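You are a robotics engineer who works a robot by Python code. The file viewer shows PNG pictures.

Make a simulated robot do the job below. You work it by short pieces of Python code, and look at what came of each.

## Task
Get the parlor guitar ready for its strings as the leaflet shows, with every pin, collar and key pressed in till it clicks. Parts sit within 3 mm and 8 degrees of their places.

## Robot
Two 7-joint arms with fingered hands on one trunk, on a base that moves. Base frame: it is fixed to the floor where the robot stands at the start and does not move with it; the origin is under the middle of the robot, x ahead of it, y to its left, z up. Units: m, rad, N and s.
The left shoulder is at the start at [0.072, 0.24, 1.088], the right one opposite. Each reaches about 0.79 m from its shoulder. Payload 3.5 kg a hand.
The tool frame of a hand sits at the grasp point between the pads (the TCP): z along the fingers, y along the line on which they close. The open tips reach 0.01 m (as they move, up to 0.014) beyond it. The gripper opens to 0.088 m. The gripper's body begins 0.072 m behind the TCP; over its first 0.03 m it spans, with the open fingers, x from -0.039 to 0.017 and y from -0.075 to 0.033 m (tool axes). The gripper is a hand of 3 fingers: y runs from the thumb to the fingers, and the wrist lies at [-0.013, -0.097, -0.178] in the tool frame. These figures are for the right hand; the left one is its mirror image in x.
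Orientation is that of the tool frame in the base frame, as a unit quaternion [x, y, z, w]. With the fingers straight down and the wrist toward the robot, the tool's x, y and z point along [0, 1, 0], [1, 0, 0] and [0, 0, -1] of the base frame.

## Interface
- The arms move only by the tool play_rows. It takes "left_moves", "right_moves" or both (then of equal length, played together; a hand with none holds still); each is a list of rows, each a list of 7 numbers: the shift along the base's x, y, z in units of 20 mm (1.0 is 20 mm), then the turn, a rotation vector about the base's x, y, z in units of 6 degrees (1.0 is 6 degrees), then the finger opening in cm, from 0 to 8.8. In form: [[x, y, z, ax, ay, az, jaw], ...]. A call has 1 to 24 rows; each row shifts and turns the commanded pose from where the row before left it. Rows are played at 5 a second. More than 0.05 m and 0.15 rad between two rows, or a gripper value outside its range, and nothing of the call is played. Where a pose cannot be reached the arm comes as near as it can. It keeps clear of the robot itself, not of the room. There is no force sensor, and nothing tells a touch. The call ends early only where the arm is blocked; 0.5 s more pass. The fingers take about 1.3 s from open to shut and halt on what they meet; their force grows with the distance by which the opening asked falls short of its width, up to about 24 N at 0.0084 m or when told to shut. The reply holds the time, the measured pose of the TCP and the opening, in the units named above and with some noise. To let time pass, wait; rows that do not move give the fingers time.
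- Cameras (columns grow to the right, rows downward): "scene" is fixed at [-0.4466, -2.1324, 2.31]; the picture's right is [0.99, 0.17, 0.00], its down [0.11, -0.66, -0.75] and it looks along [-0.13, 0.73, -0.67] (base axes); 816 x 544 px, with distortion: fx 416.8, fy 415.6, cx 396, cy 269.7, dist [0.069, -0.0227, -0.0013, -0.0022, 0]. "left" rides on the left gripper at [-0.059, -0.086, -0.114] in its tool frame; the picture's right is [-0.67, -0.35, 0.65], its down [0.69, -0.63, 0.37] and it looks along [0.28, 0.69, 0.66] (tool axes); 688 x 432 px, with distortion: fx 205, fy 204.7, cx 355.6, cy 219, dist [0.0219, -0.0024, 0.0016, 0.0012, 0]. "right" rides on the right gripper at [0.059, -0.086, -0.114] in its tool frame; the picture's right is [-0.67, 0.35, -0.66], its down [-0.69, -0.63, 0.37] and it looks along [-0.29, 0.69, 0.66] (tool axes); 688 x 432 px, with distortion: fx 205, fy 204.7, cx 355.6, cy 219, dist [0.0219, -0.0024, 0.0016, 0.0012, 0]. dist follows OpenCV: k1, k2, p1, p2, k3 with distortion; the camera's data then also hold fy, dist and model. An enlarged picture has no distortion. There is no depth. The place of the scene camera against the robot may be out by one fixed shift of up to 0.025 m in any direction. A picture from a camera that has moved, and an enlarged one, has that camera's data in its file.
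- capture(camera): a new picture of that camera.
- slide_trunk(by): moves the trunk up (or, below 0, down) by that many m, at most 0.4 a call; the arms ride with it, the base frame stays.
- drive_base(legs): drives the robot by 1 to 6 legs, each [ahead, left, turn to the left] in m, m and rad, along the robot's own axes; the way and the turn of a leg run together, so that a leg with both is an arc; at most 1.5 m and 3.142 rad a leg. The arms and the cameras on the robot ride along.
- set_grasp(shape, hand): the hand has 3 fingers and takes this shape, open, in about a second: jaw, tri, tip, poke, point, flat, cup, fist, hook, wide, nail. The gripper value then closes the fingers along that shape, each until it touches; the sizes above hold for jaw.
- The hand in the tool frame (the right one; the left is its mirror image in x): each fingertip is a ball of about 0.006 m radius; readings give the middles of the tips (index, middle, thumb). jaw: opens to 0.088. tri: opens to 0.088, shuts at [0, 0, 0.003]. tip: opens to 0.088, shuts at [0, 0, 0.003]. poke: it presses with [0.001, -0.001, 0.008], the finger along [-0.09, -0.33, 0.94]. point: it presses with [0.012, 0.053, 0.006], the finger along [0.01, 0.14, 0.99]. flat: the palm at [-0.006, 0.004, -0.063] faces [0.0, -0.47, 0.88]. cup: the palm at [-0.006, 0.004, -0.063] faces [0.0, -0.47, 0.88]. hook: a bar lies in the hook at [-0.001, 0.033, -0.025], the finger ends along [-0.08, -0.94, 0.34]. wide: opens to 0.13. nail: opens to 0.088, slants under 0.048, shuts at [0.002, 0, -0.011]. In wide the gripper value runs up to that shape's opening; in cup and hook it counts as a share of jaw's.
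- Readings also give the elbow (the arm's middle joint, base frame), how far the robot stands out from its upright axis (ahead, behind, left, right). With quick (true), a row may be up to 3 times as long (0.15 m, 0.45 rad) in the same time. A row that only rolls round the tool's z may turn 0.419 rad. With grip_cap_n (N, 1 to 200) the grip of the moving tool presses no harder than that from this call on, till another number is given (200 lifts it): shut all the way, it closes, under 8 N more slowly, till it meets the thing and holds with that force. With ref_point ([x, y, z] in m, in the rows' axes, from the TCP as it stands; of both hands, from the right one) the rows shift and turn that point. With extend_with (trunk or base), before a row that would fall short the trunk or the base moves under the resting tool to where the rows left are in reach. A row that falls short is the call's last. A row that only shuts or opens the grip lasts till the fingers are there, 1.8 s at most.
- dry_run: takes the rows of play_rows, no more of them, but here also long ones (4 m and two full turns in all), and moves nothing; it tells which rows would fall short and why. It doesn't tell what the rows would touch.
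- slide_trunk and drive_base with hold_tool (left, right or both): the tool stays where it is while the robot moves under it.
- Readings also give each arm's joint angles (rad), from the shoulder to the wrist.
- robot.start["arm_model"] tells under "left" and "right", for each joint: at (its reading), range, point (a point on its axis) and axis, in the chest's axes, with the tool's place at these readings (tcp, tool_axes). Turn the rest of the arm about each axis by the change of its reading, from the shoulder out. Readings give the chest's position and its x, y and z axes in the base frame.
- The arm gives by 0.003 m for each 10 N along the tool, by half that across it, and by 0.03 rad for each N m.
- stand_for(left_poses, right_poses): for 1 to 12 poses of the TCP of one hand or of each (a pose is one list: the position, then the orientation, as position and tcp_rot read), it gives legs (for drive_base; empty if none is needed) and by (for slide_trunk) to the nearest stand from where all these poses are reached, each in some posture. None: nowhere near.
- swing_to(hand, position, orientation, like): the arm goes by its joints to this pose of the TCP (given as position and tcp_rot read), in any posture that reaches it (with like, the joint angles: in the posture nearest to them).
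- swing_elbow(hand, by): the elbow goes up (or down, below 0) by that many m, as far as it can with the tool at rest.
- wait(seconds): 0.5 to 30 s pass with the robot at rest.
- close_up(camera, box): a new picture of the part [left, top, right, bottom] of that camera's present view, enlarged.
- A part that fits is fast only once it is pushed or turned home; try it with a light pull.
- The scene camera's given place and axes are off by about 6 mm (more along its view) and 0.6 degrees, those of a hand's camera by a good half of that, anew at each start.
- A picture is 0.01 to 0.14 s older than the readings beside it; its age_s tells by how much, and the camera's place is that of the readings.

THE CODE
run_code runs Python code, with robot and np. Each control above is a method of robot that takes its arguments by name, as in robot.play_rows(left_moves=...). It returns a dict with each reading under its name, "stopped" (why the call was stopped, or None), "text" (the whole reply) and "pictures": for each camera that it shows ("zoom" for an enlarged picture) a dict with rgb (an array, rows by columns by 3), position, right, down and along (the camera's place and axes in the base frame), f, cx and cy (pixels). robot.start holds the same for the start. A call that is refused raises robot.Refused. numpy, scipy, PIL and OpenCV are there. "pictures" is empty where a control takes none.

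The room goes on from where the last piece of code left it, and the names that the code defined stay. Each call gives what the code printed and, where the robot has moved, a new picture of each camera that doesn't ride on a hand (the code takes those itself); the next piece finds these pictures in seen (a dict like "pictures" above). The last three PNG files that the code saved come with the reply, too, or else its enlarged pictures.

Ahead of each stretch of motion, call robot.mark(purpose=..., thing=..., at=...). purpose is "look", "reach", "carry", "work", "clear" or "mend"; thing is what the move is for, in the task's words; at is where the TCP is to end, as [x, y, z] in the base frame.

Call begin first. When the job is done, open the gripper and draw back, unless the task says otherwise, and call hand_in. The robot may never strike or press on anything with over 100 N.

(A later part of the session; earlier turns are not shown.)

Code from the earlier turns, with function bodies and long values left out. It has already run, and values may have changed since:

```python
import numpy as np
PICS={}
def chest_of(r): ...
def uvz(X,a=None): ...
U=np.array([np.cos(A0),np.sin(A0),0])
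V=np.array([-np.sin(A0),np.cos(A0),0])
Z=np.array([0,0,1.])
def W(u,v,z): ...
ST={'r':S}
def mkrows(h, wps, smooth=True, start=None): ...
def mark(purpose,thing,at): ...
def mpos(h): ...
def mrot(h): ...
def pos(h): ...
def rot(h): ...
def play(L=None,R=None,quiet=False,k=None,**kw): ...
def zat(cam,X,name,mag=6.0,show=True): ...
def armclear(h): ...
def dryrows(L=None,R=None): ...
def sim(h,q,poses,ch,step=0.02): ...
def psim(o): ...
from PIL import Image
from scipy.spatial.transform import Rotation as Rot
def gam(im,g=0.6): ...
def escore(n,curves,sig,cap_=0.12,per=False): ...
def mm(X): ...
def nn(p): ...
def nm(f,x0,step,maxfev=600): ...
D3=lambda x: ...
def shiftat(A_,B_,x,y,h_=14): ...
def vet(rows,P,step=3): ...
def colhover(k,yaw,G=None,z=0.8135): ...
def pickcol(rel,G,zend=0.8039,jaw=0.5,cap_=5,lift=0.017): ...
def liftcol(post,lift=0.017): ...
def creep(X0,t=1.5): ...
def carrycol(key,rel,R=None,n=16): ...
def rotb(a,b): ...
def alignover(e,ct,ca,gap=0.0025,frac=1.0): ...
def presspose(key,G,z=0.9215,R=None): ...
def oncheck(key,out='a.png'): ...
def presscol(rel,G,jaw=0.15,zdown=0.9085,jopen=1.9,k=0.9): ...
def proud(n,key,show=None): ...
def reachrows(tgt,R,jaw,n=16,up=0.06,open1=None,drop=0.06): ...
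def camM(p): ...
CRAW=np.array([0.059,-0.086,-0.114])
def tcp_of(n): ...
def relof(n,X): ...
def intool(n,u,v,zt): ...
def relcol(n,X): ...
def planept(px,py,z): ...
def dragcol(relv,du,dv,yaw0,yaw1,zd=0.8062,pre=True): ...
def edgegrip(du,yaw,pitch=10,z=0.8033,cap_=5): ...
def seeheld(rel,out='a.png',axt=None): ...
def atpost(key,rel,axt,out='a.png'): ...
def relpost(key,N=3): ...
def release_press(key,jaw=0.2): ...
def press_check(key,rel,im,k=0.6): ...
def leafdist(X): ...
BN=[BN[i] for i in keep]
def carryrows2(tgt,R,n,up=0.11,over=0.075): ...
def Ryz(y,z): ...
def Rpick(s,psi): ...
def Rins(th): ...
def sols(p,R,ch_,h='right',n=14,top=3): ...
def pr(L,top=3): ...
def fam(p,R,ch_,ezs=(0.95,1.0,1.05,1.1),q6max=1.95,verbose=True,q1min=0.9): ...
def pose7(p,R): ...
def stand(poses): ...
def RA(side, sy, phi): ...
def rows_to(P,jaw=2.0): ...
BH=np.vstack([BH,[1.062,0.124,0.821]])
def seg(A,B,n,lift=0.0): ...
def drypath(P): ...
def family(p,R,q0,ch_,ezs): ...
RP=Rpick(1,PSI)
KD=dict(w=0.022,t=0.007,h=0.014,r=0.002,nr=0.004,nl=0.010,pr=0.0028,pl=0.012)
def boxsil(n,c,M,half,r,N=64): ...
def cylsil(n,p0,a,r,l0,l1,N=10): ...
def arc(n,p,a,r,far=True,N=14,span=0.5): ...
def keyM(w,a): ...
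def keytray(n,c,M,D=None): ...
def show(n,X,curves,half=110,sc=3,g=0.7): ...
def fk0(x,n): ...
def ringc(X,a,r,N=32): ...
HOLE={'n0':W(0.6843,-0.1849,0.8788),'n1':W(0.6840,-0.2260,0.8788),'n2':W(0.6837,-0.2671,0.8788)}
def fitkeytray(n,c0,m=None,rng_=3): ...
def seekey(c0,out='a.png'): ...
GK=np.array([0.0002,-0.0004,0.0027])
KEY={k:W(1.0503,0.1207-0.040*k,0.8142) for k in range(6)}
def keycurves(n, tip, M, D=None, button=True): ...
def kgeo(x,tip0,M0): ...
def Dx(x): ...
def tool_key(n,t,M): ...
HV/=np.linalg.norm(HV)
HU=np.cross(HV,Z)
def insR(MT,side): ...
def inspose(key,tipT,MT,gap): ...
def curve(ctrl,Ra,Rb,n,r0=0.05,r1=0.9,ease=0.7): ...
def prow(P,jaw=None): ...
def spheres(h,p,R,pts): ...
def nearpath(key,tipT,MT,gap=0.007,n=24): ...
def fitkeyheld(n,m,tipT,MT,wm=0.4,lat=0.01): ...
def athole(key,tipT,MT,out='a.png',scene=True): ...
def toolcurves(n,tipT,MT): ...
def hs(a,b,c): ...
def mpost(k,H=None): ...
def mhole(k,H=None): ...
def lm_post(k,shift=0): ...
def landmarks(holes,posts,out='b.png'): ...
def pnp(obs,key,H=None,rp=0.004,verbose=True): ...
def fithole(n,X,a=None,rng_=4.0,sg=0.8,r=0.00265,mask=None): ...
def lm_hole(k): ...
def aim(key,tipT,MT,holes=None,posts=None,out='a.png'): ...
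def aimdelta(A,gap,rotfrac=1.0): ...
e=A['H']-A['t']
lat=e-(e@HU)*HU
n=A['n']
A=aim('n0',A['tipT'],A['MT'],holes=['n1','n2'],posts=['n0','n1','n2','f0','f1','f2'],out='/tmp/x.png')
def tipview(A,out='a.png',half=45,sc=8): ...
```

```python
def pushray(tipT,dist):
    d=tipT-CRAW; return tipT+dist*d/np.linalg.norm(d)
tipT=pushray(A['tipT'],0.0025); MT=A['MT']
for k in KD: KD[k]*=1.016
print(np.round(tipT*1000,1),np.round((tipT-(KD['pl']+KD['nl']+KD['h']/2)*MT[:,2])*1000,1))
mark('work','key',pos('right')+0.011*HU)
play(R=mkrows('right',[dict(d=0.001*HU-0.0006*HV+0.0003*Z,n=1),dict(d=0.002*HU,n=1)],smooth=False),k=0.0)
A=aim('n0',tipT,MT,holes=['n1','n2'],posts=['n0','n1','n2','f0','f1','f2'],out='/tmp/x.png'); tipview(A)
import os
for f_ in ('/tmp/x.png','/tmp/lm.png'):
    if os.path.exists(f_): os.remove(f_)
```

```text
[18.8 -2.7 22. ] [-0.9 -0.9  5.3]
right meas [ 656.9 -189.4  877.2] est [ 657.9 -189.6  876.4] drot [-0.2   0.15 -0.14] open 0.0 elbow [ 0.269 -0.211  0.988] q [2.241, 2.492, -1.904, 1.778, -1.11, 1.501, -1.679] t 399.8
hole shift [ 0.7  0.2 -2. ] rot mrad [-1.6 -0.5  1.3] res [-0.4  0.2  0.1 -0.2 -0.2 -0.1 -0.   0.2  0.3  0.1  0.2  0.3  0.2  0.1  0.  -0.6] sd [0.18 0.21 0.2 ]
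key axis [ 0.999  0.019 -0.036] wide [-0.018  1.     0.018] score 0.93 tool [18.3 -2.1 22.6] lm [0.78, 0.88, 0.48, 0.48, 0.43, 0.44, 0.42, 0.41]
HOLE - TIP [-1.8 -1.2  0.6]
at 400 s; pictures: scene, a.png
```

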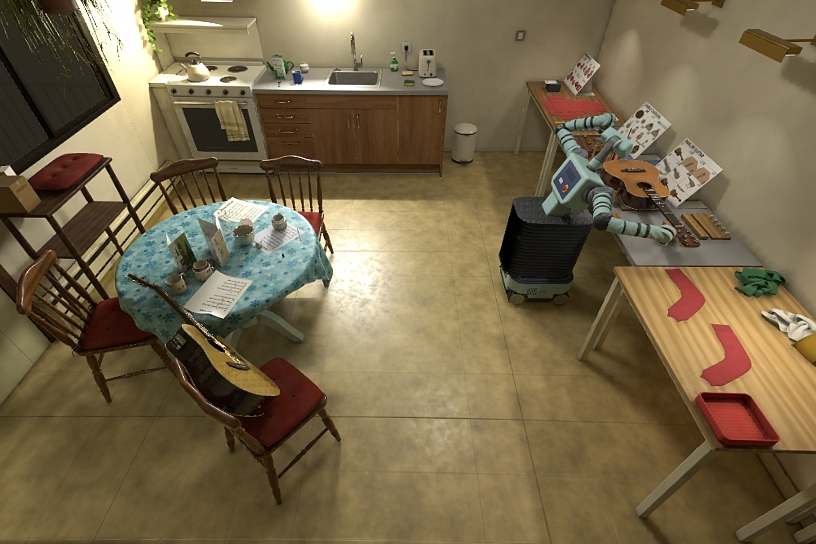

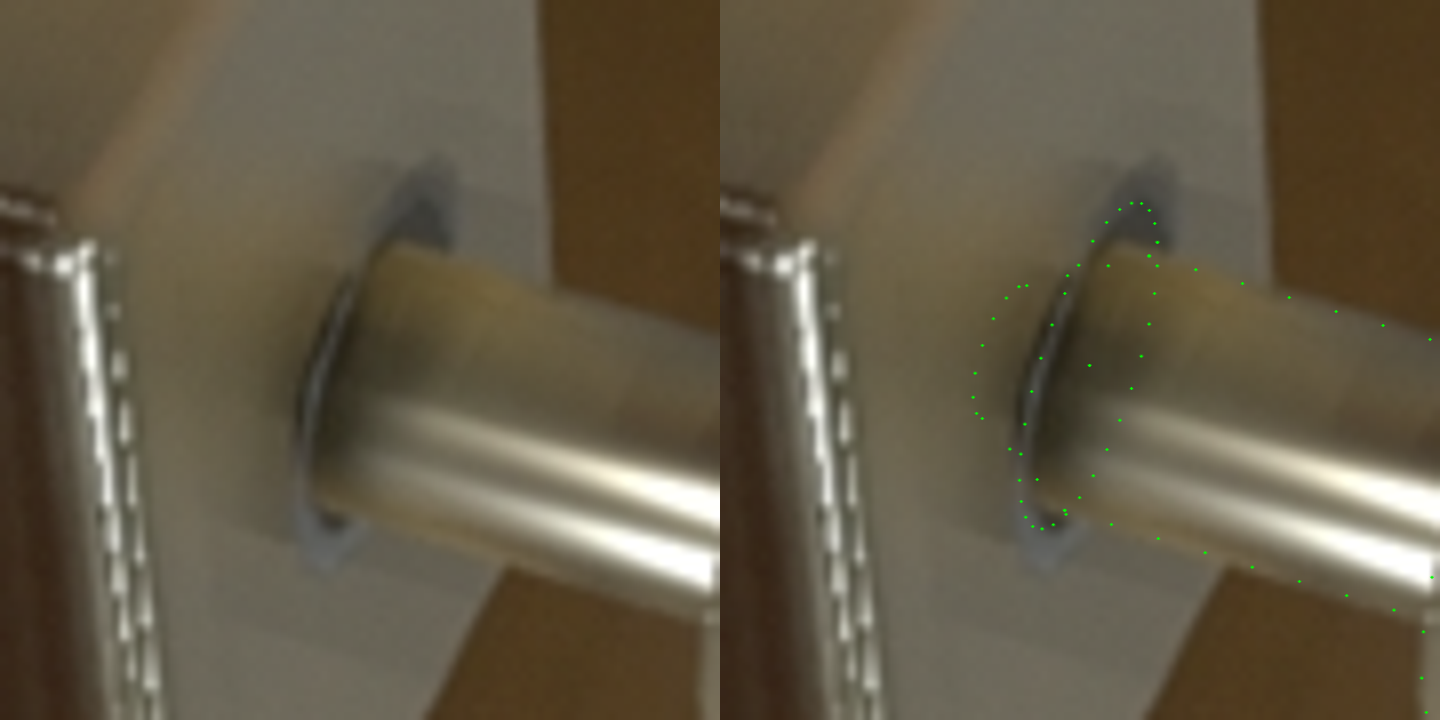

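```python
play(R=mkrows('right',[dict(d=0.0075*HU+0.0003*HV,n=3)],smooth=False),k=0.0)
def shoulderview(key,out='a.png',half=110,sc=3.3):
    side=1 if key[0]=='n' else -1
    X=HOLE[key]-side*0.006*HU; n=nn('r'); zat('right',X,n,mag=6,show=False)
    im=show(n,X,[],half=half,sc=sc,g=0.8)
    if out: Image.fromarray(im).save(out)
    return n,im
n,im=shoulderview('n0'); print(ST['r']['right_fingertips'])
```

```text
right meas [ 664.9 -189.5  876.8] est [ 665.4 -189.4  876.4] drot [-0.11  0.12  0.03] open 0.0 elbow [ 0.274 -0.213  0.989] q [2.246, 2.47, -1.913, 1.77, -1.103, 1.485, -1.667] t 400.6
[[0.0008, 0.0056, 0.0036], [-0.0072, -0.0028, -0.0496], [-0.0003, -0.0101, 0.0021]]
at 401 s; pictures: scene, a.png
```

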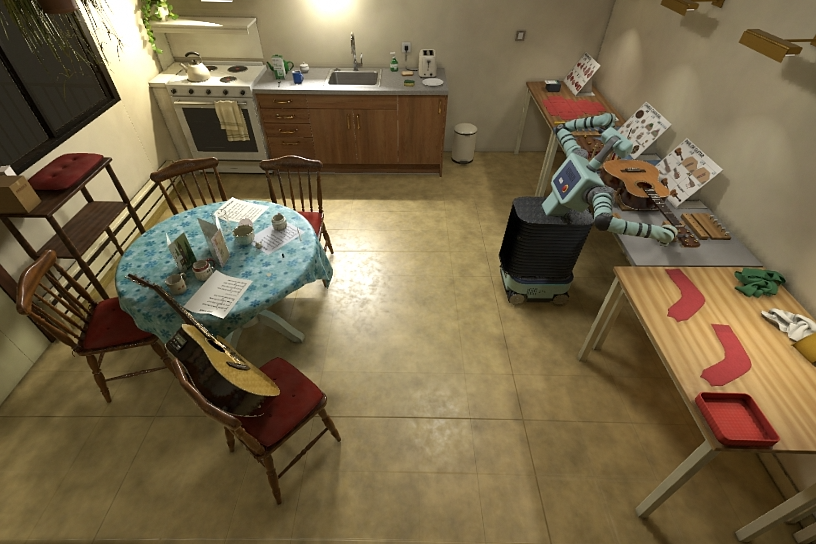

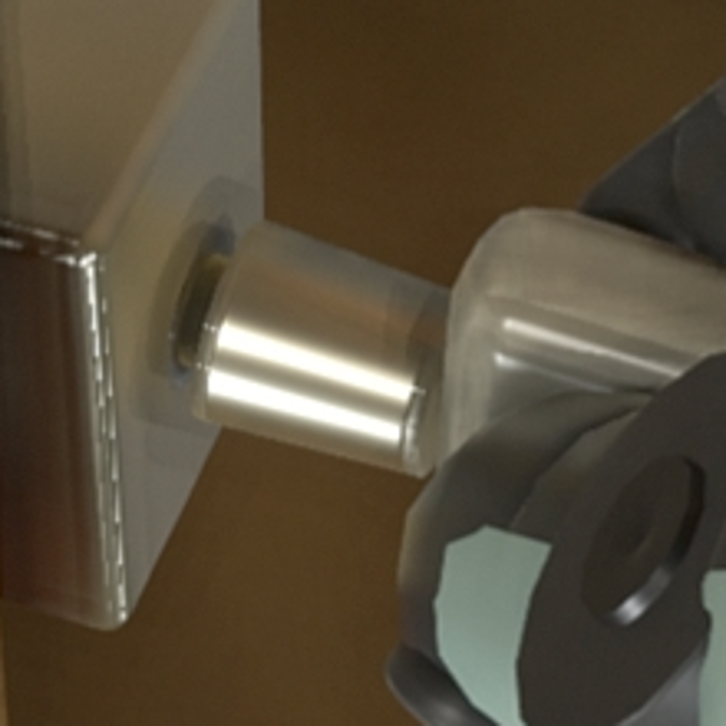

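```python
play(R=mkrows('right',[dict(d=0*HU,n=1),dict(d=0.006*HU,n=3),dict(d=0*HU,n=1)],smooth=False),k=0.0,grip_cap_n=14)
n1_,im1=shoulderview('n0',None); print(ST['r']['right_fingertips'])
Image.fromarray(np.hstack([im,im1])).save('a.png')
```

```text
right meas [ 667.6 -189.9  876.6] est [ 671.4 -189.4  876.4] drot [-0.05  0.09 -0.15] open 0.0012 elbow [ 0.282 -0.216  0.99 ] q [2.248, 2.456, -1.918, 1.759, -1.096, 1.478, -1.665] t 401.6
[[0.0015, 0.0059, 0.0037], [-0.0069, -0.0021, -0.0497], [-0.0014, -0.0086, 0.0004]]
at 402 s; pictures: scene, a.png
```

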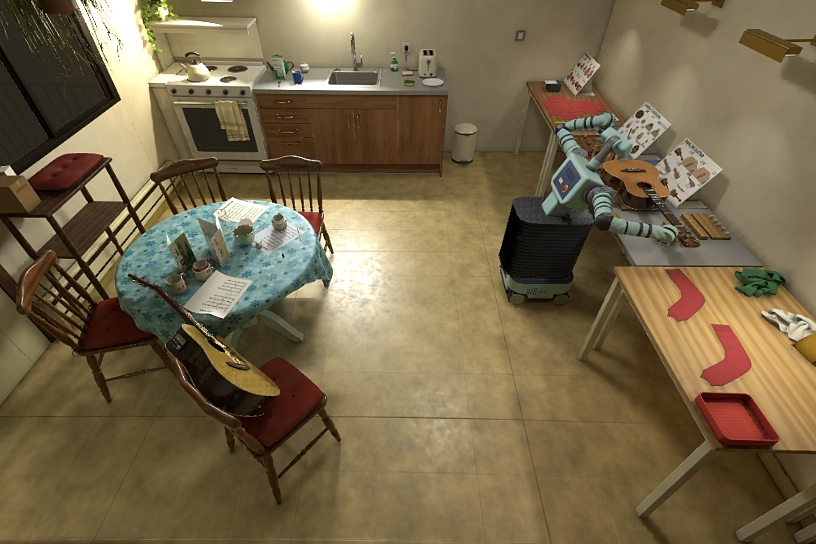

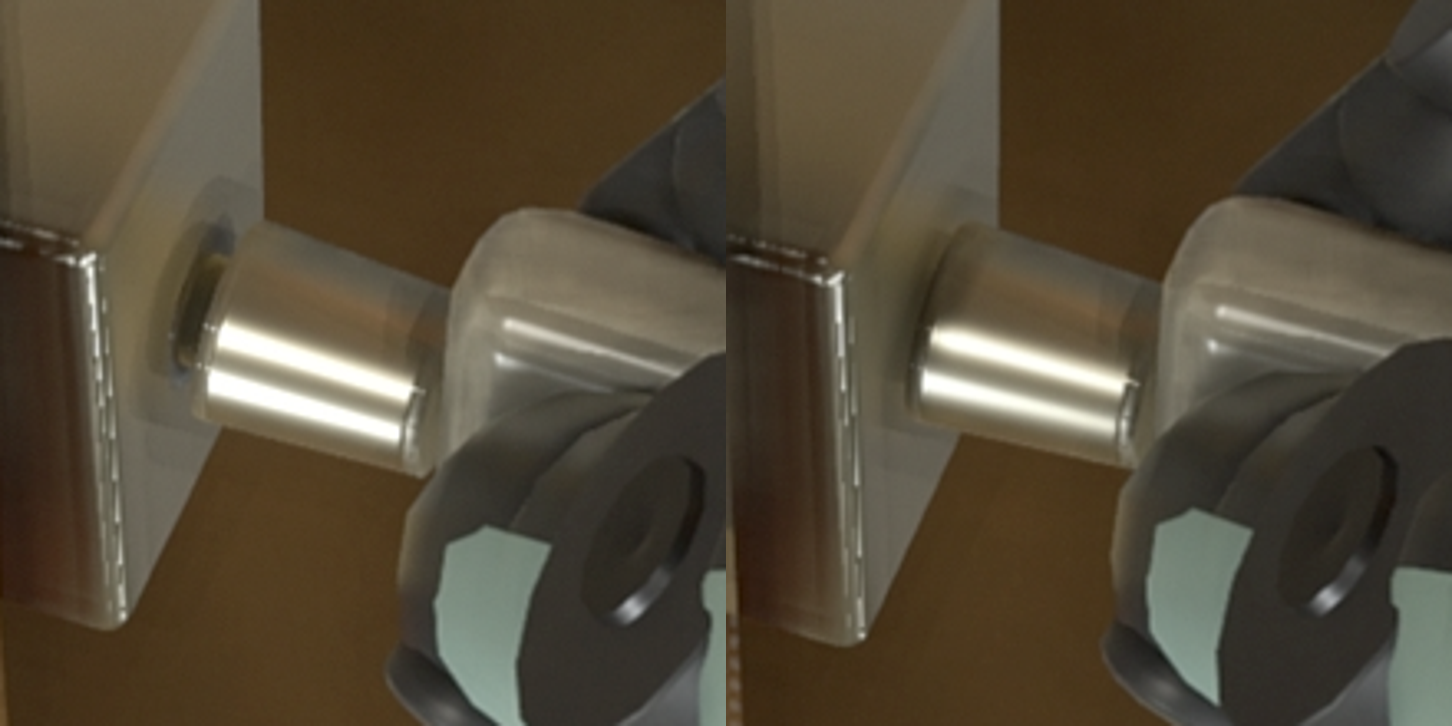

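```python
play(R=mkrows('right',[dict(d=-0.004*HU,n=1),dict(d=-0.004*HU,n=2)],smooth=False),k=0.0,grip_cap_n=5)
n2_,im2=shoulderview('n0',None); print(ST['r']['right_fingertips'])
Image.fromarray(np.hstack([im1,im2])).save('a.png')
```

```text
right meas [ 665.2 -188.4  875.9] est [ 663.4 -189.4  876.4] drot [-0.15  0.05 -0.04] open 0.0 elbow [ 0.274 -0.21   0.991] q [2.239, 2.475, -1.908, 1.773, -1.098, 1.484, -1.67] t 402.7
[[0.0021, 0.0059, 0.0034], [-0.0069, -0.0022, -0.0504], [0.0014, -0.0091, 0.0015]]
at 403 s; pictures: scene, a.png
```

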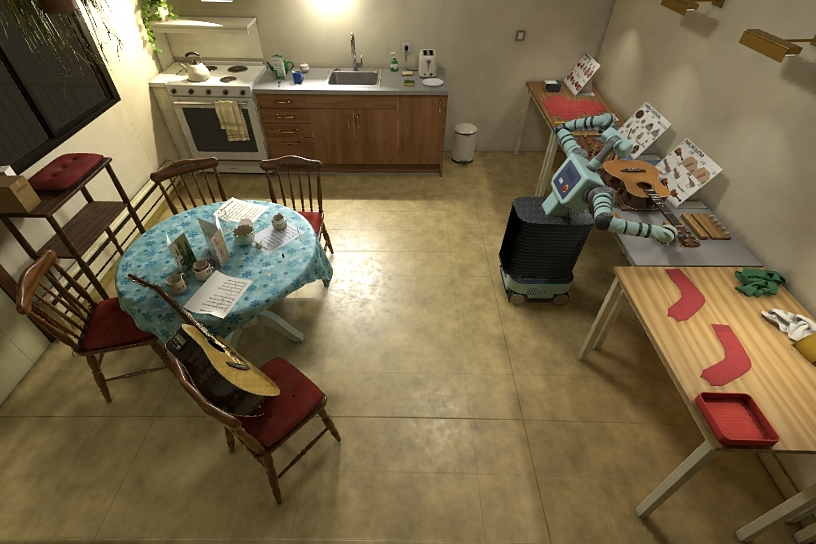

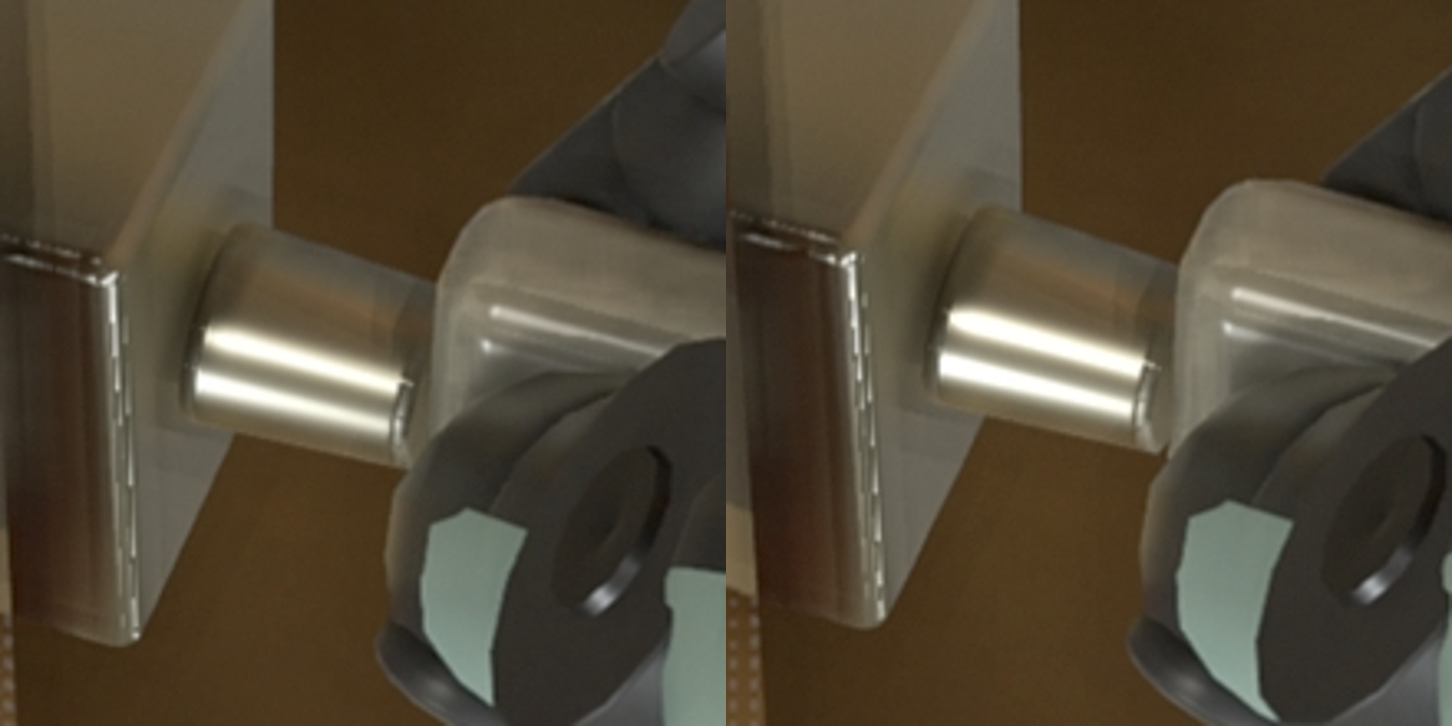

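```python
def backpath(k,n=24,R=None):
    R=RP if R is None else R
    tk=KEY[k]-R.apply(GK); p0=pos('right'); p1=p0-0.012*U-0.026*V+0.001*Z
    ctrl=[p1,p1+0.04*Z-0.012*U-0.012*V,p1+0.17*Z-0.01*U-0.01*V,W(0.80,uvz(p1)[1]+0.07,1.08),tk+0.13*Z-0.04*U,tk]
    P=[(p0+0.4*(p1-p0),rot('right')),(p1,rot('right'))]+curve(ctrl,rot('right'),R,n-3,0.08,0.9,ease=0.6)
    return tk,P
GK=np.array([0.0002,-0.0008,0.0030])
tk,P=backpath(1); rows=mkrows('right',[dict(d=0*Z,jaw=2.0,n=1)]+[dict(p=p,R=R_,n=1) for p,R_ in P],smooth=False)
print(len(rows),np.array([mm(p) for p,_ in P])[::2]); ok=vet(rows,P,2)
```

```text
24 [[ 658.6 -199.8  876.8]
 [ 648.6 -218.3  891.8]
 [ 653.  -217.5  935.2]
 [ 683.4 -198.6  981.2]
 [ 736.8 -160.9 1006. ]
 [ 798.3 -113.9 1007.3]
 [ 859.7  -64.3  991.5]
 [ 917.   -16.6  963.8]
 [ 967.1   25.4  928.1]
 [1007.2   57.6  887.9]
 [1034.6   76.5  847.9]
 [1048.1   81.5  816.3]]
  err   0.0 clr   42 pip/head       margin 0.09 minq6 1.52 q [ 2.23  2.47 -1.92  1.68 -1.1   1.56 -1.78] elbow [ 0.28 -0.21  0.99]
  err   0.0 clr   45 pip/head       margin 0.09 minq6 1.61 q [ 2.19  2.47 -1.8   1.66 -1.12  1.66 -1.73] elbow [ 0.27 -0.21  1.  ]
  err   0.0 clr   39 pip/head       margin 0.11 minq6 1.68 q [ 2.15  2.42 -1.64  1.64 -1.1   1.73 -1.4 ] elbow [ 0.29 -0.22  1.01]
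  err   0.0 clr   32 pip/head       margin 0.17 minq6 1.66 q [ 2.15  2.31 -1.53  1.64 -1.06  1.66 -0.98] elbow [ 0.32 -0.22  1.02]
  err   0.0 clr   42 mcp/head       margin 0.30 minq6 1.48 q [ 2.16  2.15 -1.49  1.66 -1.01  1.48 -0.54] elbow [ 0.37 -0.23  1.03]
  err   0.0 clr   51 mcp/head       margin 0.46 minq6 1.25 q [ 2.15  1.96 -1.5   1.65 -0.97  1.25 -0.13] elbow [ 0.42 -0.22  1.04]
  err   0.0 clr   62 mcp/neck       margin 0.64 minq6 1.04 q [ 2.13  1.76 -1.52  1.59 -0.94  1.04  0.23] elbow [ 0.48 -0.21  1.05]
  err   0.0 clr   73 cam/head       margin 0.85 minq6 0.87 q [ 2.1   1.55 -1.56  1.49 -0.91  0.87  0.54] elbow [ 0.54 -0.18  1.04]
  err   0.0 clr   74 fore/head      margin 0.88 minq6 0.74 q [ 2.06  1.36 -1.6   1.34 -0.86  0.74  0.78] elbow [ 0.58 -0.15  1.03]
  err   0.0 clr   52 fore/neck      margin 0.92 minq6 0.66 q [ 2.01  1.19 -1.62  1.18 -0.79  0.66  0.97] elbow [ 0.62 -0.11  1.02]
  err   0.0 clr   22 pip/keys       margin 0.95 minq6 0.63 q [ 1.94  1.08 -1.6   1.04 -0.73  0.63  0.99] elbow [ 0.64 -0.09  0.99]
  err   0.0 clr    8 pip/keys       margin 0.96 minq6 0.63 q [ 1.91  1.04 -1.58  0.99 -0.72  0.63  0.96] elbow [ 0.64 -0.08  0.98]
max step 40.4339354219333 6.854613109205663
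every row is in reach
at 403 s; pictures: scene
```

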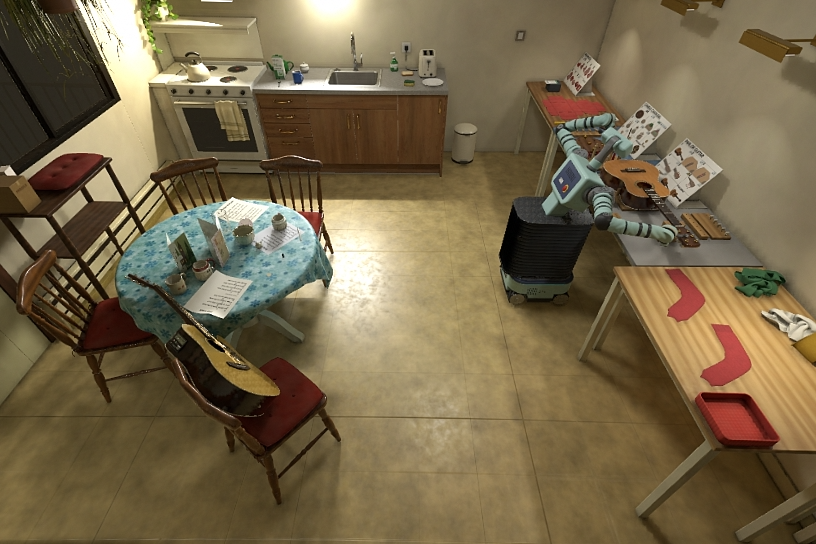

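```python
def keysbox(k0):
    i=BN.index('keys'); BH[i][1]=0.125-0.04*k0
def backpath(k,n=24,R=None):
    R=RP if R is None else R
    tk=KEY[k]-R.apply(GK)+0.026*Z-0.006*U; p0=pos('right'); p1=p0-0.012*U-0.026*V+0.001*Z
    ctrl=[p1,p1+0.04*Z-0.012*U-0.012*V,p1+0.17*Z-0.01*U-0.01*V,W(0.80,uvz(p1)[1]+0.07,1.08),tk+0.11*Z-0.04*U,tk]
    P=[(p0+0.4*(p1-p0),rot('right')),(p1,rot('right'))]+curve(ctrl,rot('right'),R,n-3,0.08,0.9,ease=0.65)
    return tk,P
keysbox(1)
tk,P=backpath(1); rows=mkrows('right',[dict(d=0*Z,jaw=2.0,n=1)]+[dict(p=p,R=R_,n=1) for p,R_ in P],smooth=False)
o=sim('right',np.array(ST['r']['right_joint angles']),P+[(KEY[1]-RP.apply(GK),RP)],chest_of(ST['r'])); psim(o[-2:]); print(min(x[1] for x in o[:-1]))
if dryrows(None,rows):
    mark('clear','key',pos('right')-0.012*U-0.026*V)
    r=play(R=rows[:3],k=0.1); print(r['stopped'])
    n=nn('r'); zat('right',HOLE['n0']-0.015*HU,n,mag=6,show=False); Image.fromarray(gam(PICS[n]['rgb'],0.8)).save('b.png'); NK0=n
    mark('reach','key',tk)
    r=play(R=rows[3:]); print(r['stopped'],armclear('right'))
    c,M,n,m=seekey(KEY[1])
```

```text
err   0.0 clr   32 fore/neck      margin 0.99 minq6 0.65 q [ 1.95  1.08 -1.58  1.05 -0.79  0.65  1.04] elbow [ 0.64 -0.09  1.  ]
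  err   0.0 clr   14 fore/neck      margin 0.96 minq6 0.64 q [ 1.89  1.04 -1.54  0.99 -0.77  0.64  0.98] elbow [ 0.64 -0.09  0.98]
(np.float64(0.03233116884867193), 'fore/neck')
every row is in reach
right meas [ 651.2 -214.5  879.4] est [ 651.4 -215.4  877.4] drot [-0.15  0.05 -0.04] open 0.0218 elbow [ 0.273 -0.21   0.987] q [2.243, 2.478, -1.911, 1.672, -1.124, 1.588, -1.778] t 404.6
None
right meas [1041.6   81.   841.7] est [1042.1   81.6  842.5] drot [0.05 0.05 0.37] open 0.0219 elbow [ 0.634 -0.091  0.996] q [1.957, 1.103, -1.581, 1.066, -0.778, 0.654, 1.026] t 409.7
None (np.float64(0.03427026130683501), 'fore/neck')
key [1051.1   81.1  814.4] yaw 1.7 score 0.83 tool [16.  -1.2 24.7] pic tcp [1042.5   82.3  842.5]
at 410 s; pictures: scene, b.png, a.png
```

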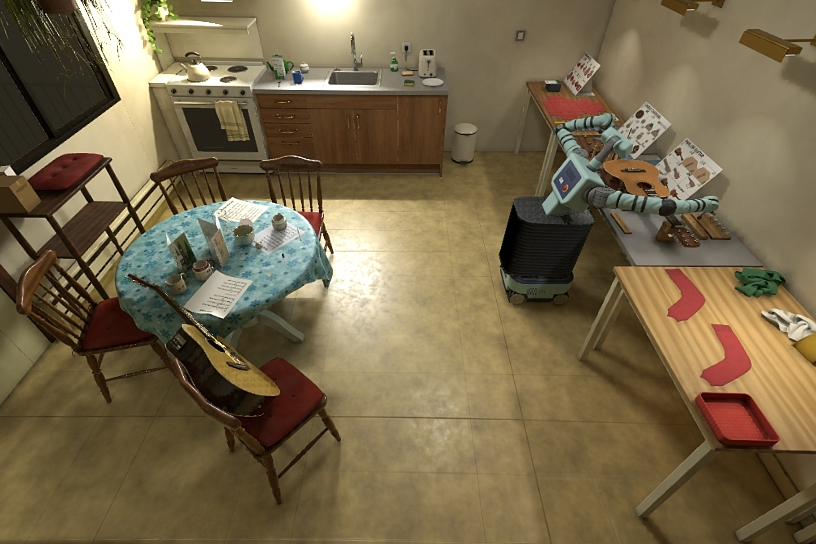

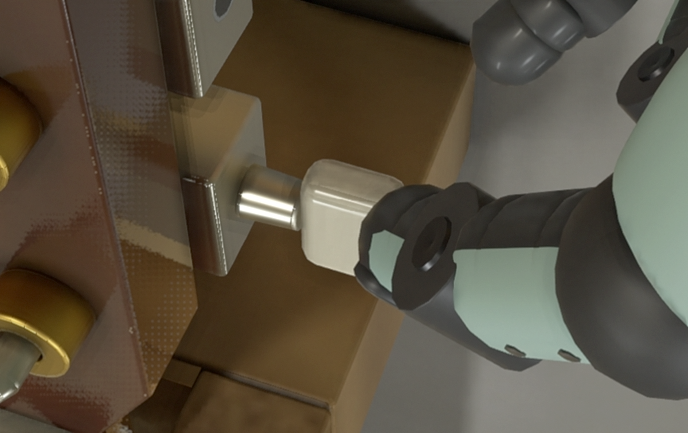

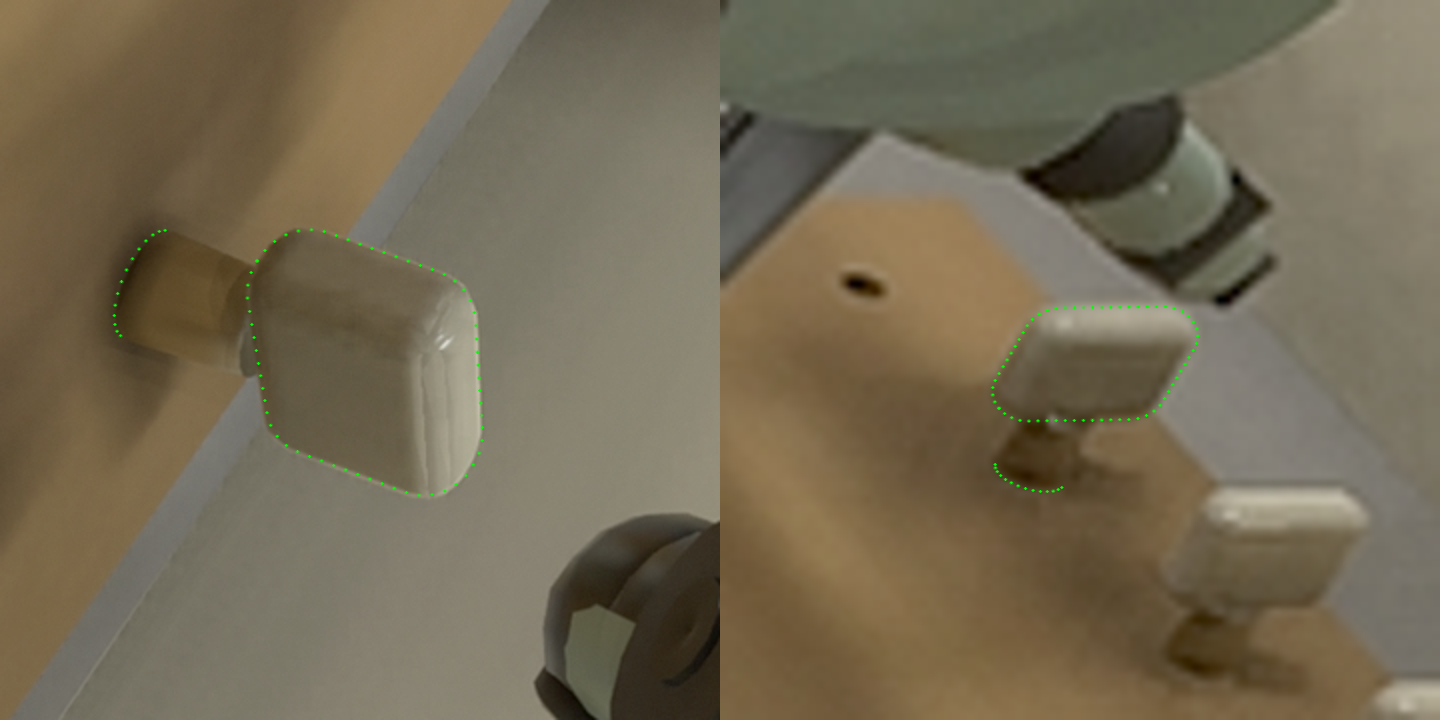

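```python
def pickkey(k,c,n,R=None):
    R=RP if R is None else R
    d1=rot('right').apply(relof(n,c)-GK); d2=KEY[k]-R.apply(GK)-pos('right'); d=0.5*(d1+d2); print(mm(d1),mm(d2))
    p0=pos('right'); tk=p0+d
    mark('reach','key',tk)
    play(R=mkrows('right',[dict(p=p0+d*np.array([0.75,0.75,0.5]),R=R,n=1),dict(p=p0+d*np.array([1,1,0.85]),n=1),dict(p=tk,n=1)],smooth=False),k=0.1); print(armclear('right'))
    c,M,n,m=seekey(KEY[k],out='b.png'); return relof(n,c)
def liftkey(k,to):
    play(R=mkrows('right',[dict(d=0*Z,jaw=0.0,n=1),dict(d=0*Z,n=1)],smooth=False),k=0.1,grip_cap_n=7); print(ST['r']['right_fingertips'],ST['r']['right_opening'])
    mark('carry','key',HOLE[to]+(-1 if to[0]=='n' else 1)*0.02*U)
    play(R=mkrows('right',[dict(d=0.004*Z,n=1),dict(d=0.016*Z,n=2),dict(d=0.010*Z,n=1)],smooth=False),k=0.2); print(ST['r']['right_fingertips'],ST['r']['right_opening'])
def seeheldkey(tipT,MT,out='a.png'):
    X=mpos('right')+mrot('right').apply(tipT-0.010*MT[:,2])
    n=nn('r'); zat('right',X,n,mag=6,show=False); m=nn('s'); zat('scene',X,m,show=False)
    t,M,s,x=fitkeyheld(n,m,tipT,MT)
    print(n,'tip',mm(t),'axis',np.round(uvz(M[:,2]),3),'wide',np.round(uvz(M[:,0]),3),'score',round(s,2),'tool',np.round(relof(n,t)*1000,1),'scene shift',np.round(x[6:9],1),'pic tcp',mm(tcp_of(n)[0]))
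    Image.fromarray(np.hstack([show(n,X,keycurves(n,t,M),half=160,sc=2.25),show(m,X,keycurves(m,t,M,button=False),half=24,sc=15)])).save(out)
    return (*tool_key(n,t,M),n,m)
rel=pickkey(1,c,n)
if np.abs(rel-GK).max()<0.0025:
    liftkey(1,'n1')
    MT0=RP.inv().as_matrix()@keyM(U,-Z); tip0=np.array([-0.0003,-0.0012,0.004])+0.026*MT0[:,2]
    tipT,MT,n,m=seeheldkey(tip0,MT0)
```

```text
[  6.5  -0.3 -26. ] [  6.4   0.4 -25.7]
right meas [1049.    81.4  816.1] est [1048.2   81.2  816.1] drot [-0.06  0.06 -0.17] open 0.0219 elbow [ 0.639 -0.087  0.983] q [1.899, 1.063, -1.553, 1.016, -0.761, 0.637, 0.986] t 410.8
(np.float64(0.016071769789655882), 'fore/neck')
key [1052.6   83.1  814. ] yaw 0.0 score 0.9 tool [ 0.5 -0.2  4.7] pic tcp [1049.4   83.2  817.4]
right meas [1048.9   81.4  815.8] est [1048.3   81.2  816.1] drot [-0.07 -0.1  -0.15] open 0.0058 elbow [ 0.639 -0.087  0.983] q [1.897, 1.063, -1.553, 1.018, -0.761, 0.635, 0.986] t 412.3
[[0.0012, 0.0074, 0.0029], [-0.0069, -0.0027, -0.0434], [-0.0005, -0.0095, 0.002]] 0.0058
right meas [1048.9   81.1  845.3] est [1048.3   81.2  846.1] drot [-0.06 -0.09 -0.14] open 0.005 elbow [ 0.639 -0.086  0.998] q [1.962, 1.077, -1.576, 1.014, -0.787, 0.681, 1.019] t 413.4
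[[0.002, 0.0075, 0.0041], [-0.0074, -0.0022, -0.0488], [0.0013, -0.0085, 0.002]] 0.005
r559 tip [1051.7   79.6  818.1] axis [-0.009 -0.094 -0.996] wide [ 0.999 -0.045 -0.004] score 1.24 tool [20.3 -1.9 20.2] scene shift [-0.4  0.  -0.4] pic tcp [1049.3   81.5  846.6]
at 413 s; pictures: scene, b.png, a.png
```

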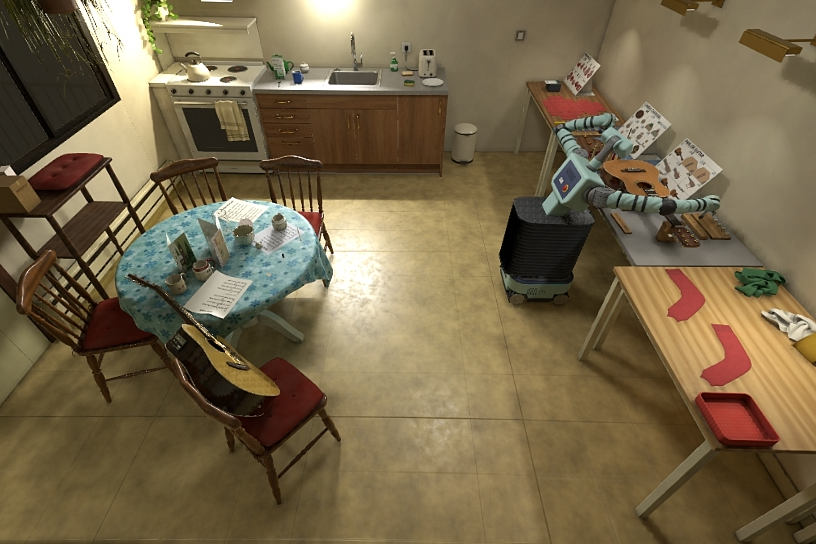

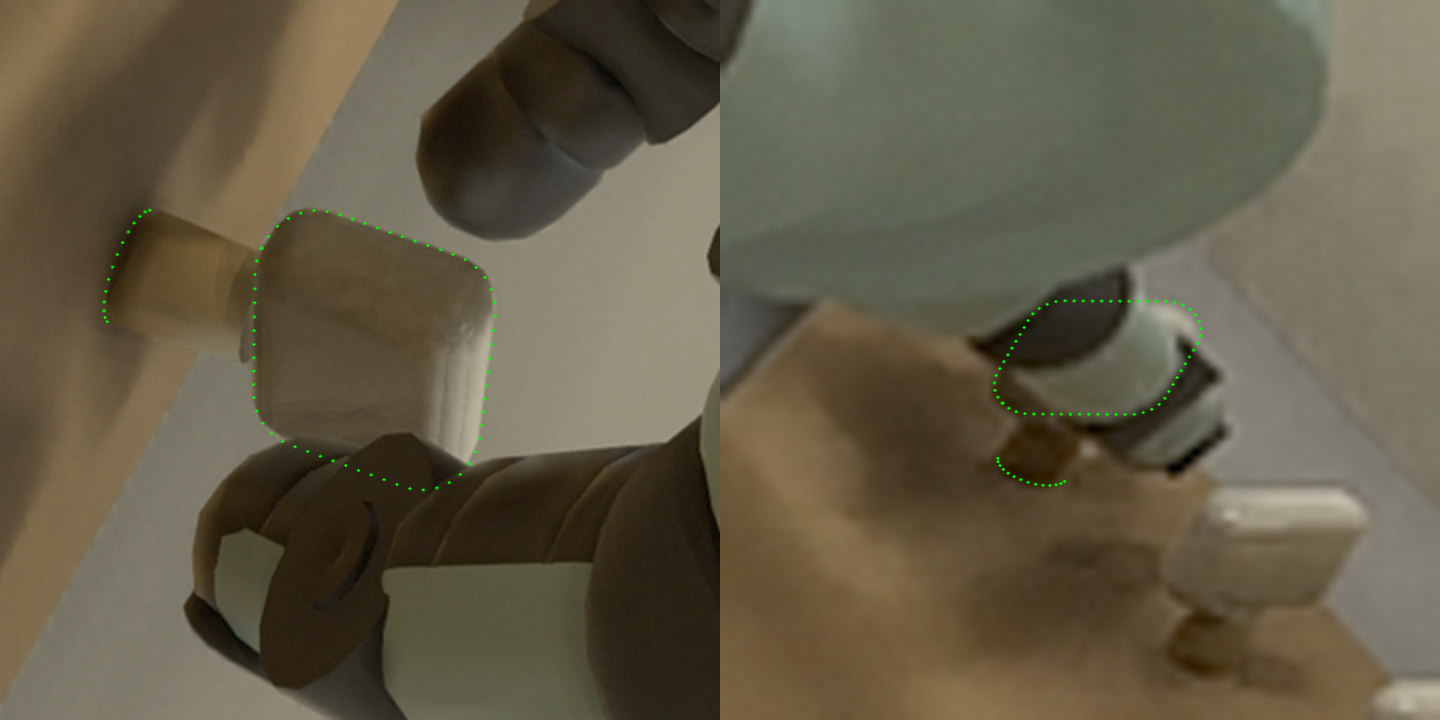

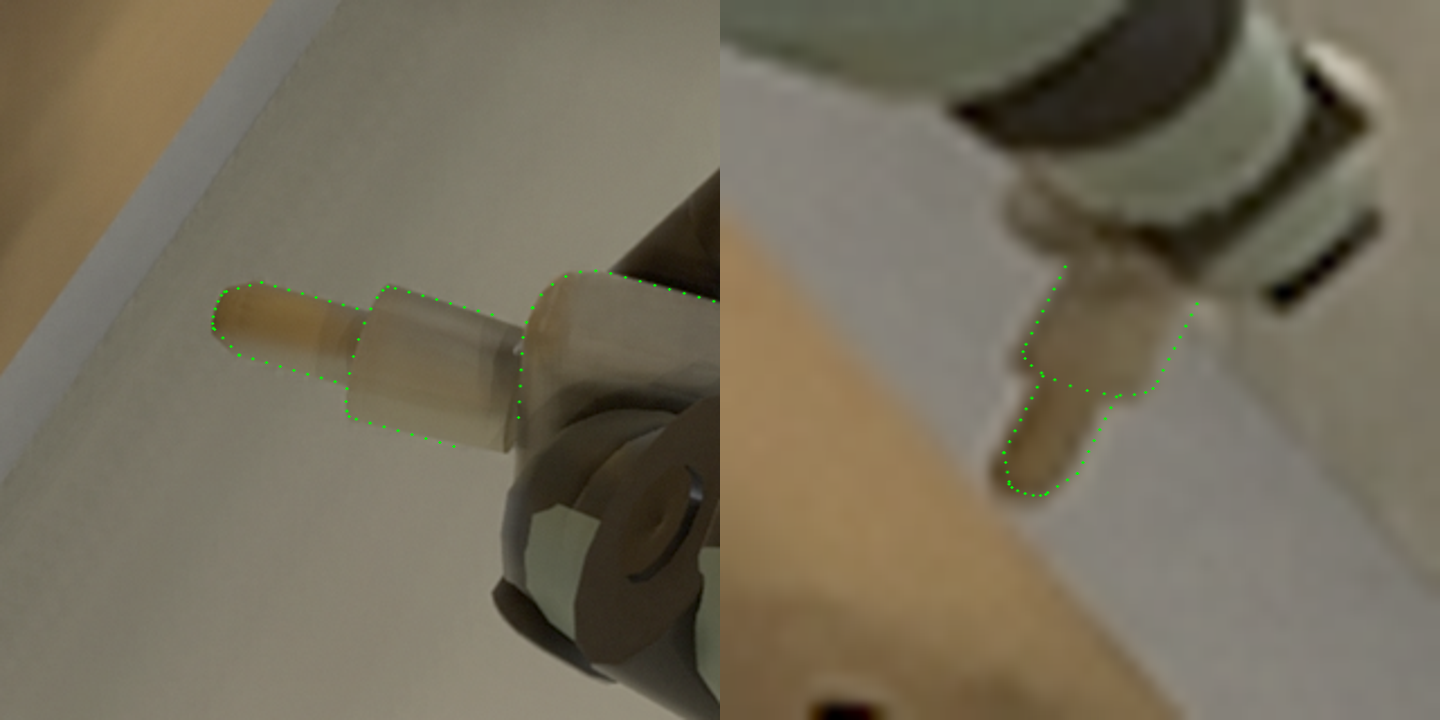

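```python
def quietvet(rows,P):
    o=sim('right',np.array(ST['r']['right_joint angles']),P,chest_of(ST['r'])); a=np.array(rows)
    print('min clr',min(x[1] for x in o),'min margin',round(min(x[2] for x in o),2),'max err',round(1000*max(x[0] for x in o),1),'step',round(np.linalg.norm(a[:,:3],axis=1).max()*20,1),round(np.linalg.norm(a[:,3:6],axis=1).max()*6,1)); psim(o[-1:])
    return dryrows(None,rows) and min(x[1] for x in o)[0]>0.008
keysbox(2)
tg,Rg,P=nearpath('n1',tipT,MT,gap=0.007); rows=prow(P)
def clean():
    for f_ in ('/tmp/x.png','/tmp/lm.png'):
        if os.path.exists(f_): os.remove(f_)
if quietvet(rows,P):
    mark('carry','key',tg)
    r=play(R=rows); print(r['stopped'],ST['r']['right_opening'],armclear('right'))
    A=aim('n1',tipT,MT,holes=['n1','n2'],posts=['n0','n1','n2','f0','f1','f2']); clean()
```

```text
min clr (np.float64(0.03884986110717477), 'pip/head') min margin 0.13 max err 0.2 step 37.0 5.6
  err   0.1 clr   47 mcp/table      margin 0.13 minq6 1.60 q [ 2.14  2.44 -1.89  1.61 -1.06  1.6  -1.86] elbow [ 0.28 -0.21  1.01]
every row is in reach
right meas [ 647.6 -227.5  878.6] est [ 647.9 -228.4  879.3] drot [ 0.22 -0.    0.1 ] open 0.0065 elbow [ 0.278 -0.213  1.002] q [2.157, 2.447, -1.881, 1.616, -1.08, 1.621, -1.854] t 418.6
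None 0.0065 (np.float64(0.04717623954522422), 'mcp/table')
hole shift [ 0.8  0.1 -1.9] rot mrad [-1.4  1.1 -0. ] res [-0.2 -0.1  0.2 -0.2 -0.3  0.1 -0.2  0.2  0.4  0.2  0.1  0.3  0.1  0.3  0.  -0.4] sd [0.12 0.26 0.18]
key axis [1.    0.021 0.   ] wide [-0.021  1.     0.006] score 0.61 tool [20.3 -1.8 20.4] lm [0.7, 0.84, 0.49, 0.5, 0.48, 0.44, 0.44, 0.47]
HOLE - TIP [ 7.9 -3.2 -1.6]
at 419 s; pictures: scene, a.png
```

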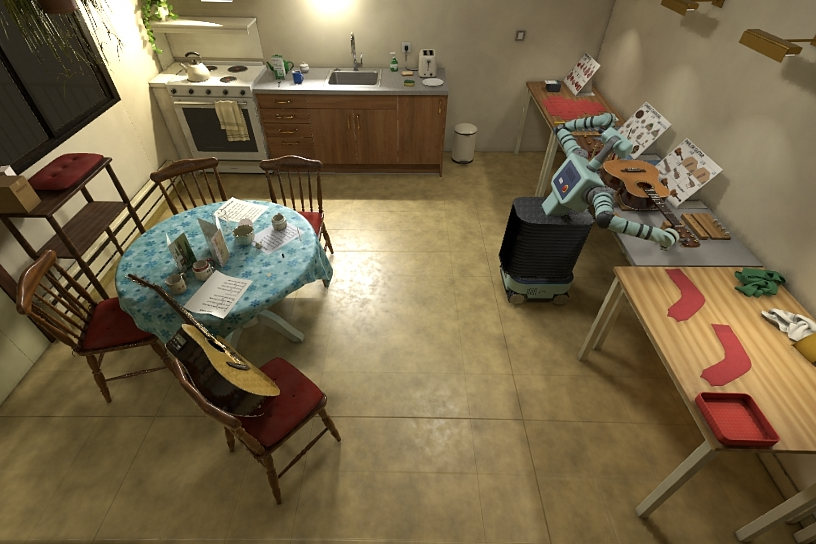

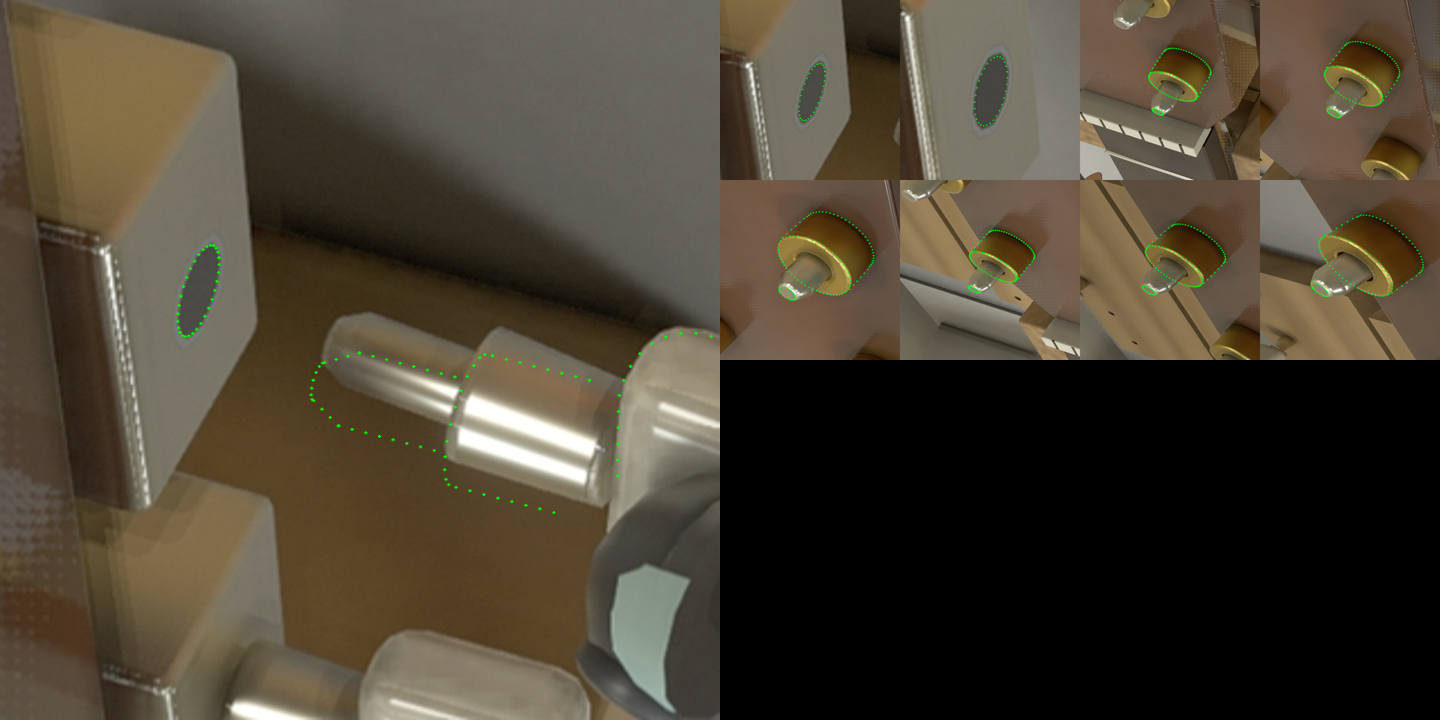

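```python
def klen(): return KD['pl']+KD['nl']+KD['h']/2
def fitkeyheld(n,m,tipT,MT,wm=0.4,lat=0.01,tp=0.004,yp=0.004):
    p,Rt=tcp_of(n); M0=Rt.as_matrix()@MT; c0=p+Rt.apply(tipT)-klen()*M0[:,2]
    def geo(x):
        M=Rot.from_rotvec(M0@x[3:6]*0.03).as_matrix()@M0; return c0+1e-3*(M0@x[:3])+klen()*M[:,2],M
    def f(x,sg):
        t,M=geo(x); s=escore(n,keycurves(n,t,M),sg,0.12)
        if m: s+=wm*escore(m,keycurves(m,t+1e-3*x[6:9],M,button=False),0.9,0.3)
        return -s+0.0003*x[3]**2+yp*x[4]**2+0.002*x[5]**2+lat*(x[6:9]**2).sum()+tp*(x[:3]**2).sum()
    st=sorted((f(np.array([0,b,c,a,0,0,0,0,0.]),3.0),a,b,c) for a in np.arange(-5,5.1,0.5) for b in (-0.6,0,0.6) for c in (-0.6,0,0.6))[:2]
    best_=None
    for _,a,b,c in st:
        x=np.array([0,b,c,a,0,0,0,0,0.])
        for sg in (2.2,1.2): x,s=nm(lambda x:f(x,sg),x,[.3]*9,maxfev=900)
        if best_ is None or s>best_[1]: best_=(x,s)
    x,s=best_; t,M=geo(x); return t,M,s,x
def reaim(A,tipT,MT,out='a.png',**kw):
    n=A['n']; t,M,s,x=fitkeyheld(n,None,tipT,MT,**kw); B=dict(A,t=t,M=M); B['tipT'],B['MT']=tool_key(n,t,M)
    print('x',np.round(x[:6],2),'axis',np.round(uvz(M[:,2]),3),'score',round(s,3),'tool',np.round(B['tipT']*1000,1),'HOLE - TIP',mm(A['H']-t))
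    if out: Image.fromarray(show(n,t-0.010*M[:,2],keycurves(n,t,M)+[(ringc(A['H'],HU,0.0027),1)],half=160,sc=3)).save(out)
    return B
for yp in (0.0003,0.02): reaim(A,tipT,MT,None,yp=yp)
A1=reaim(A,tipT,MT)
```

```text
x [-0.37 -0.23  0.4   2.41 -1.27  0.24] axis [ 0.996 -0.045 -0.075] score 1.088 tool [21.4  0.2 19.5] HOLE - TIP [ 7.7 -1.7  0.4]
x [-1.14  0.33  0.24  2.9  -0.57 -0.26] axis [ 0.996 -0.025 -0.089] score 1.075 tool [21.5  0.  19.2] HOLE - TIP [ 7.9 -1.5  0.2]
x [-0.67  0.    0.32  2.58 -1.05  0.11] axis [ 0.996 -0.038 -0.08 ] score 1.084 tool [21.5  0.1 19.4] HOLE - TIP [ 7.8 -1.6  0.3]
at 419 s; pictures: a.png
```

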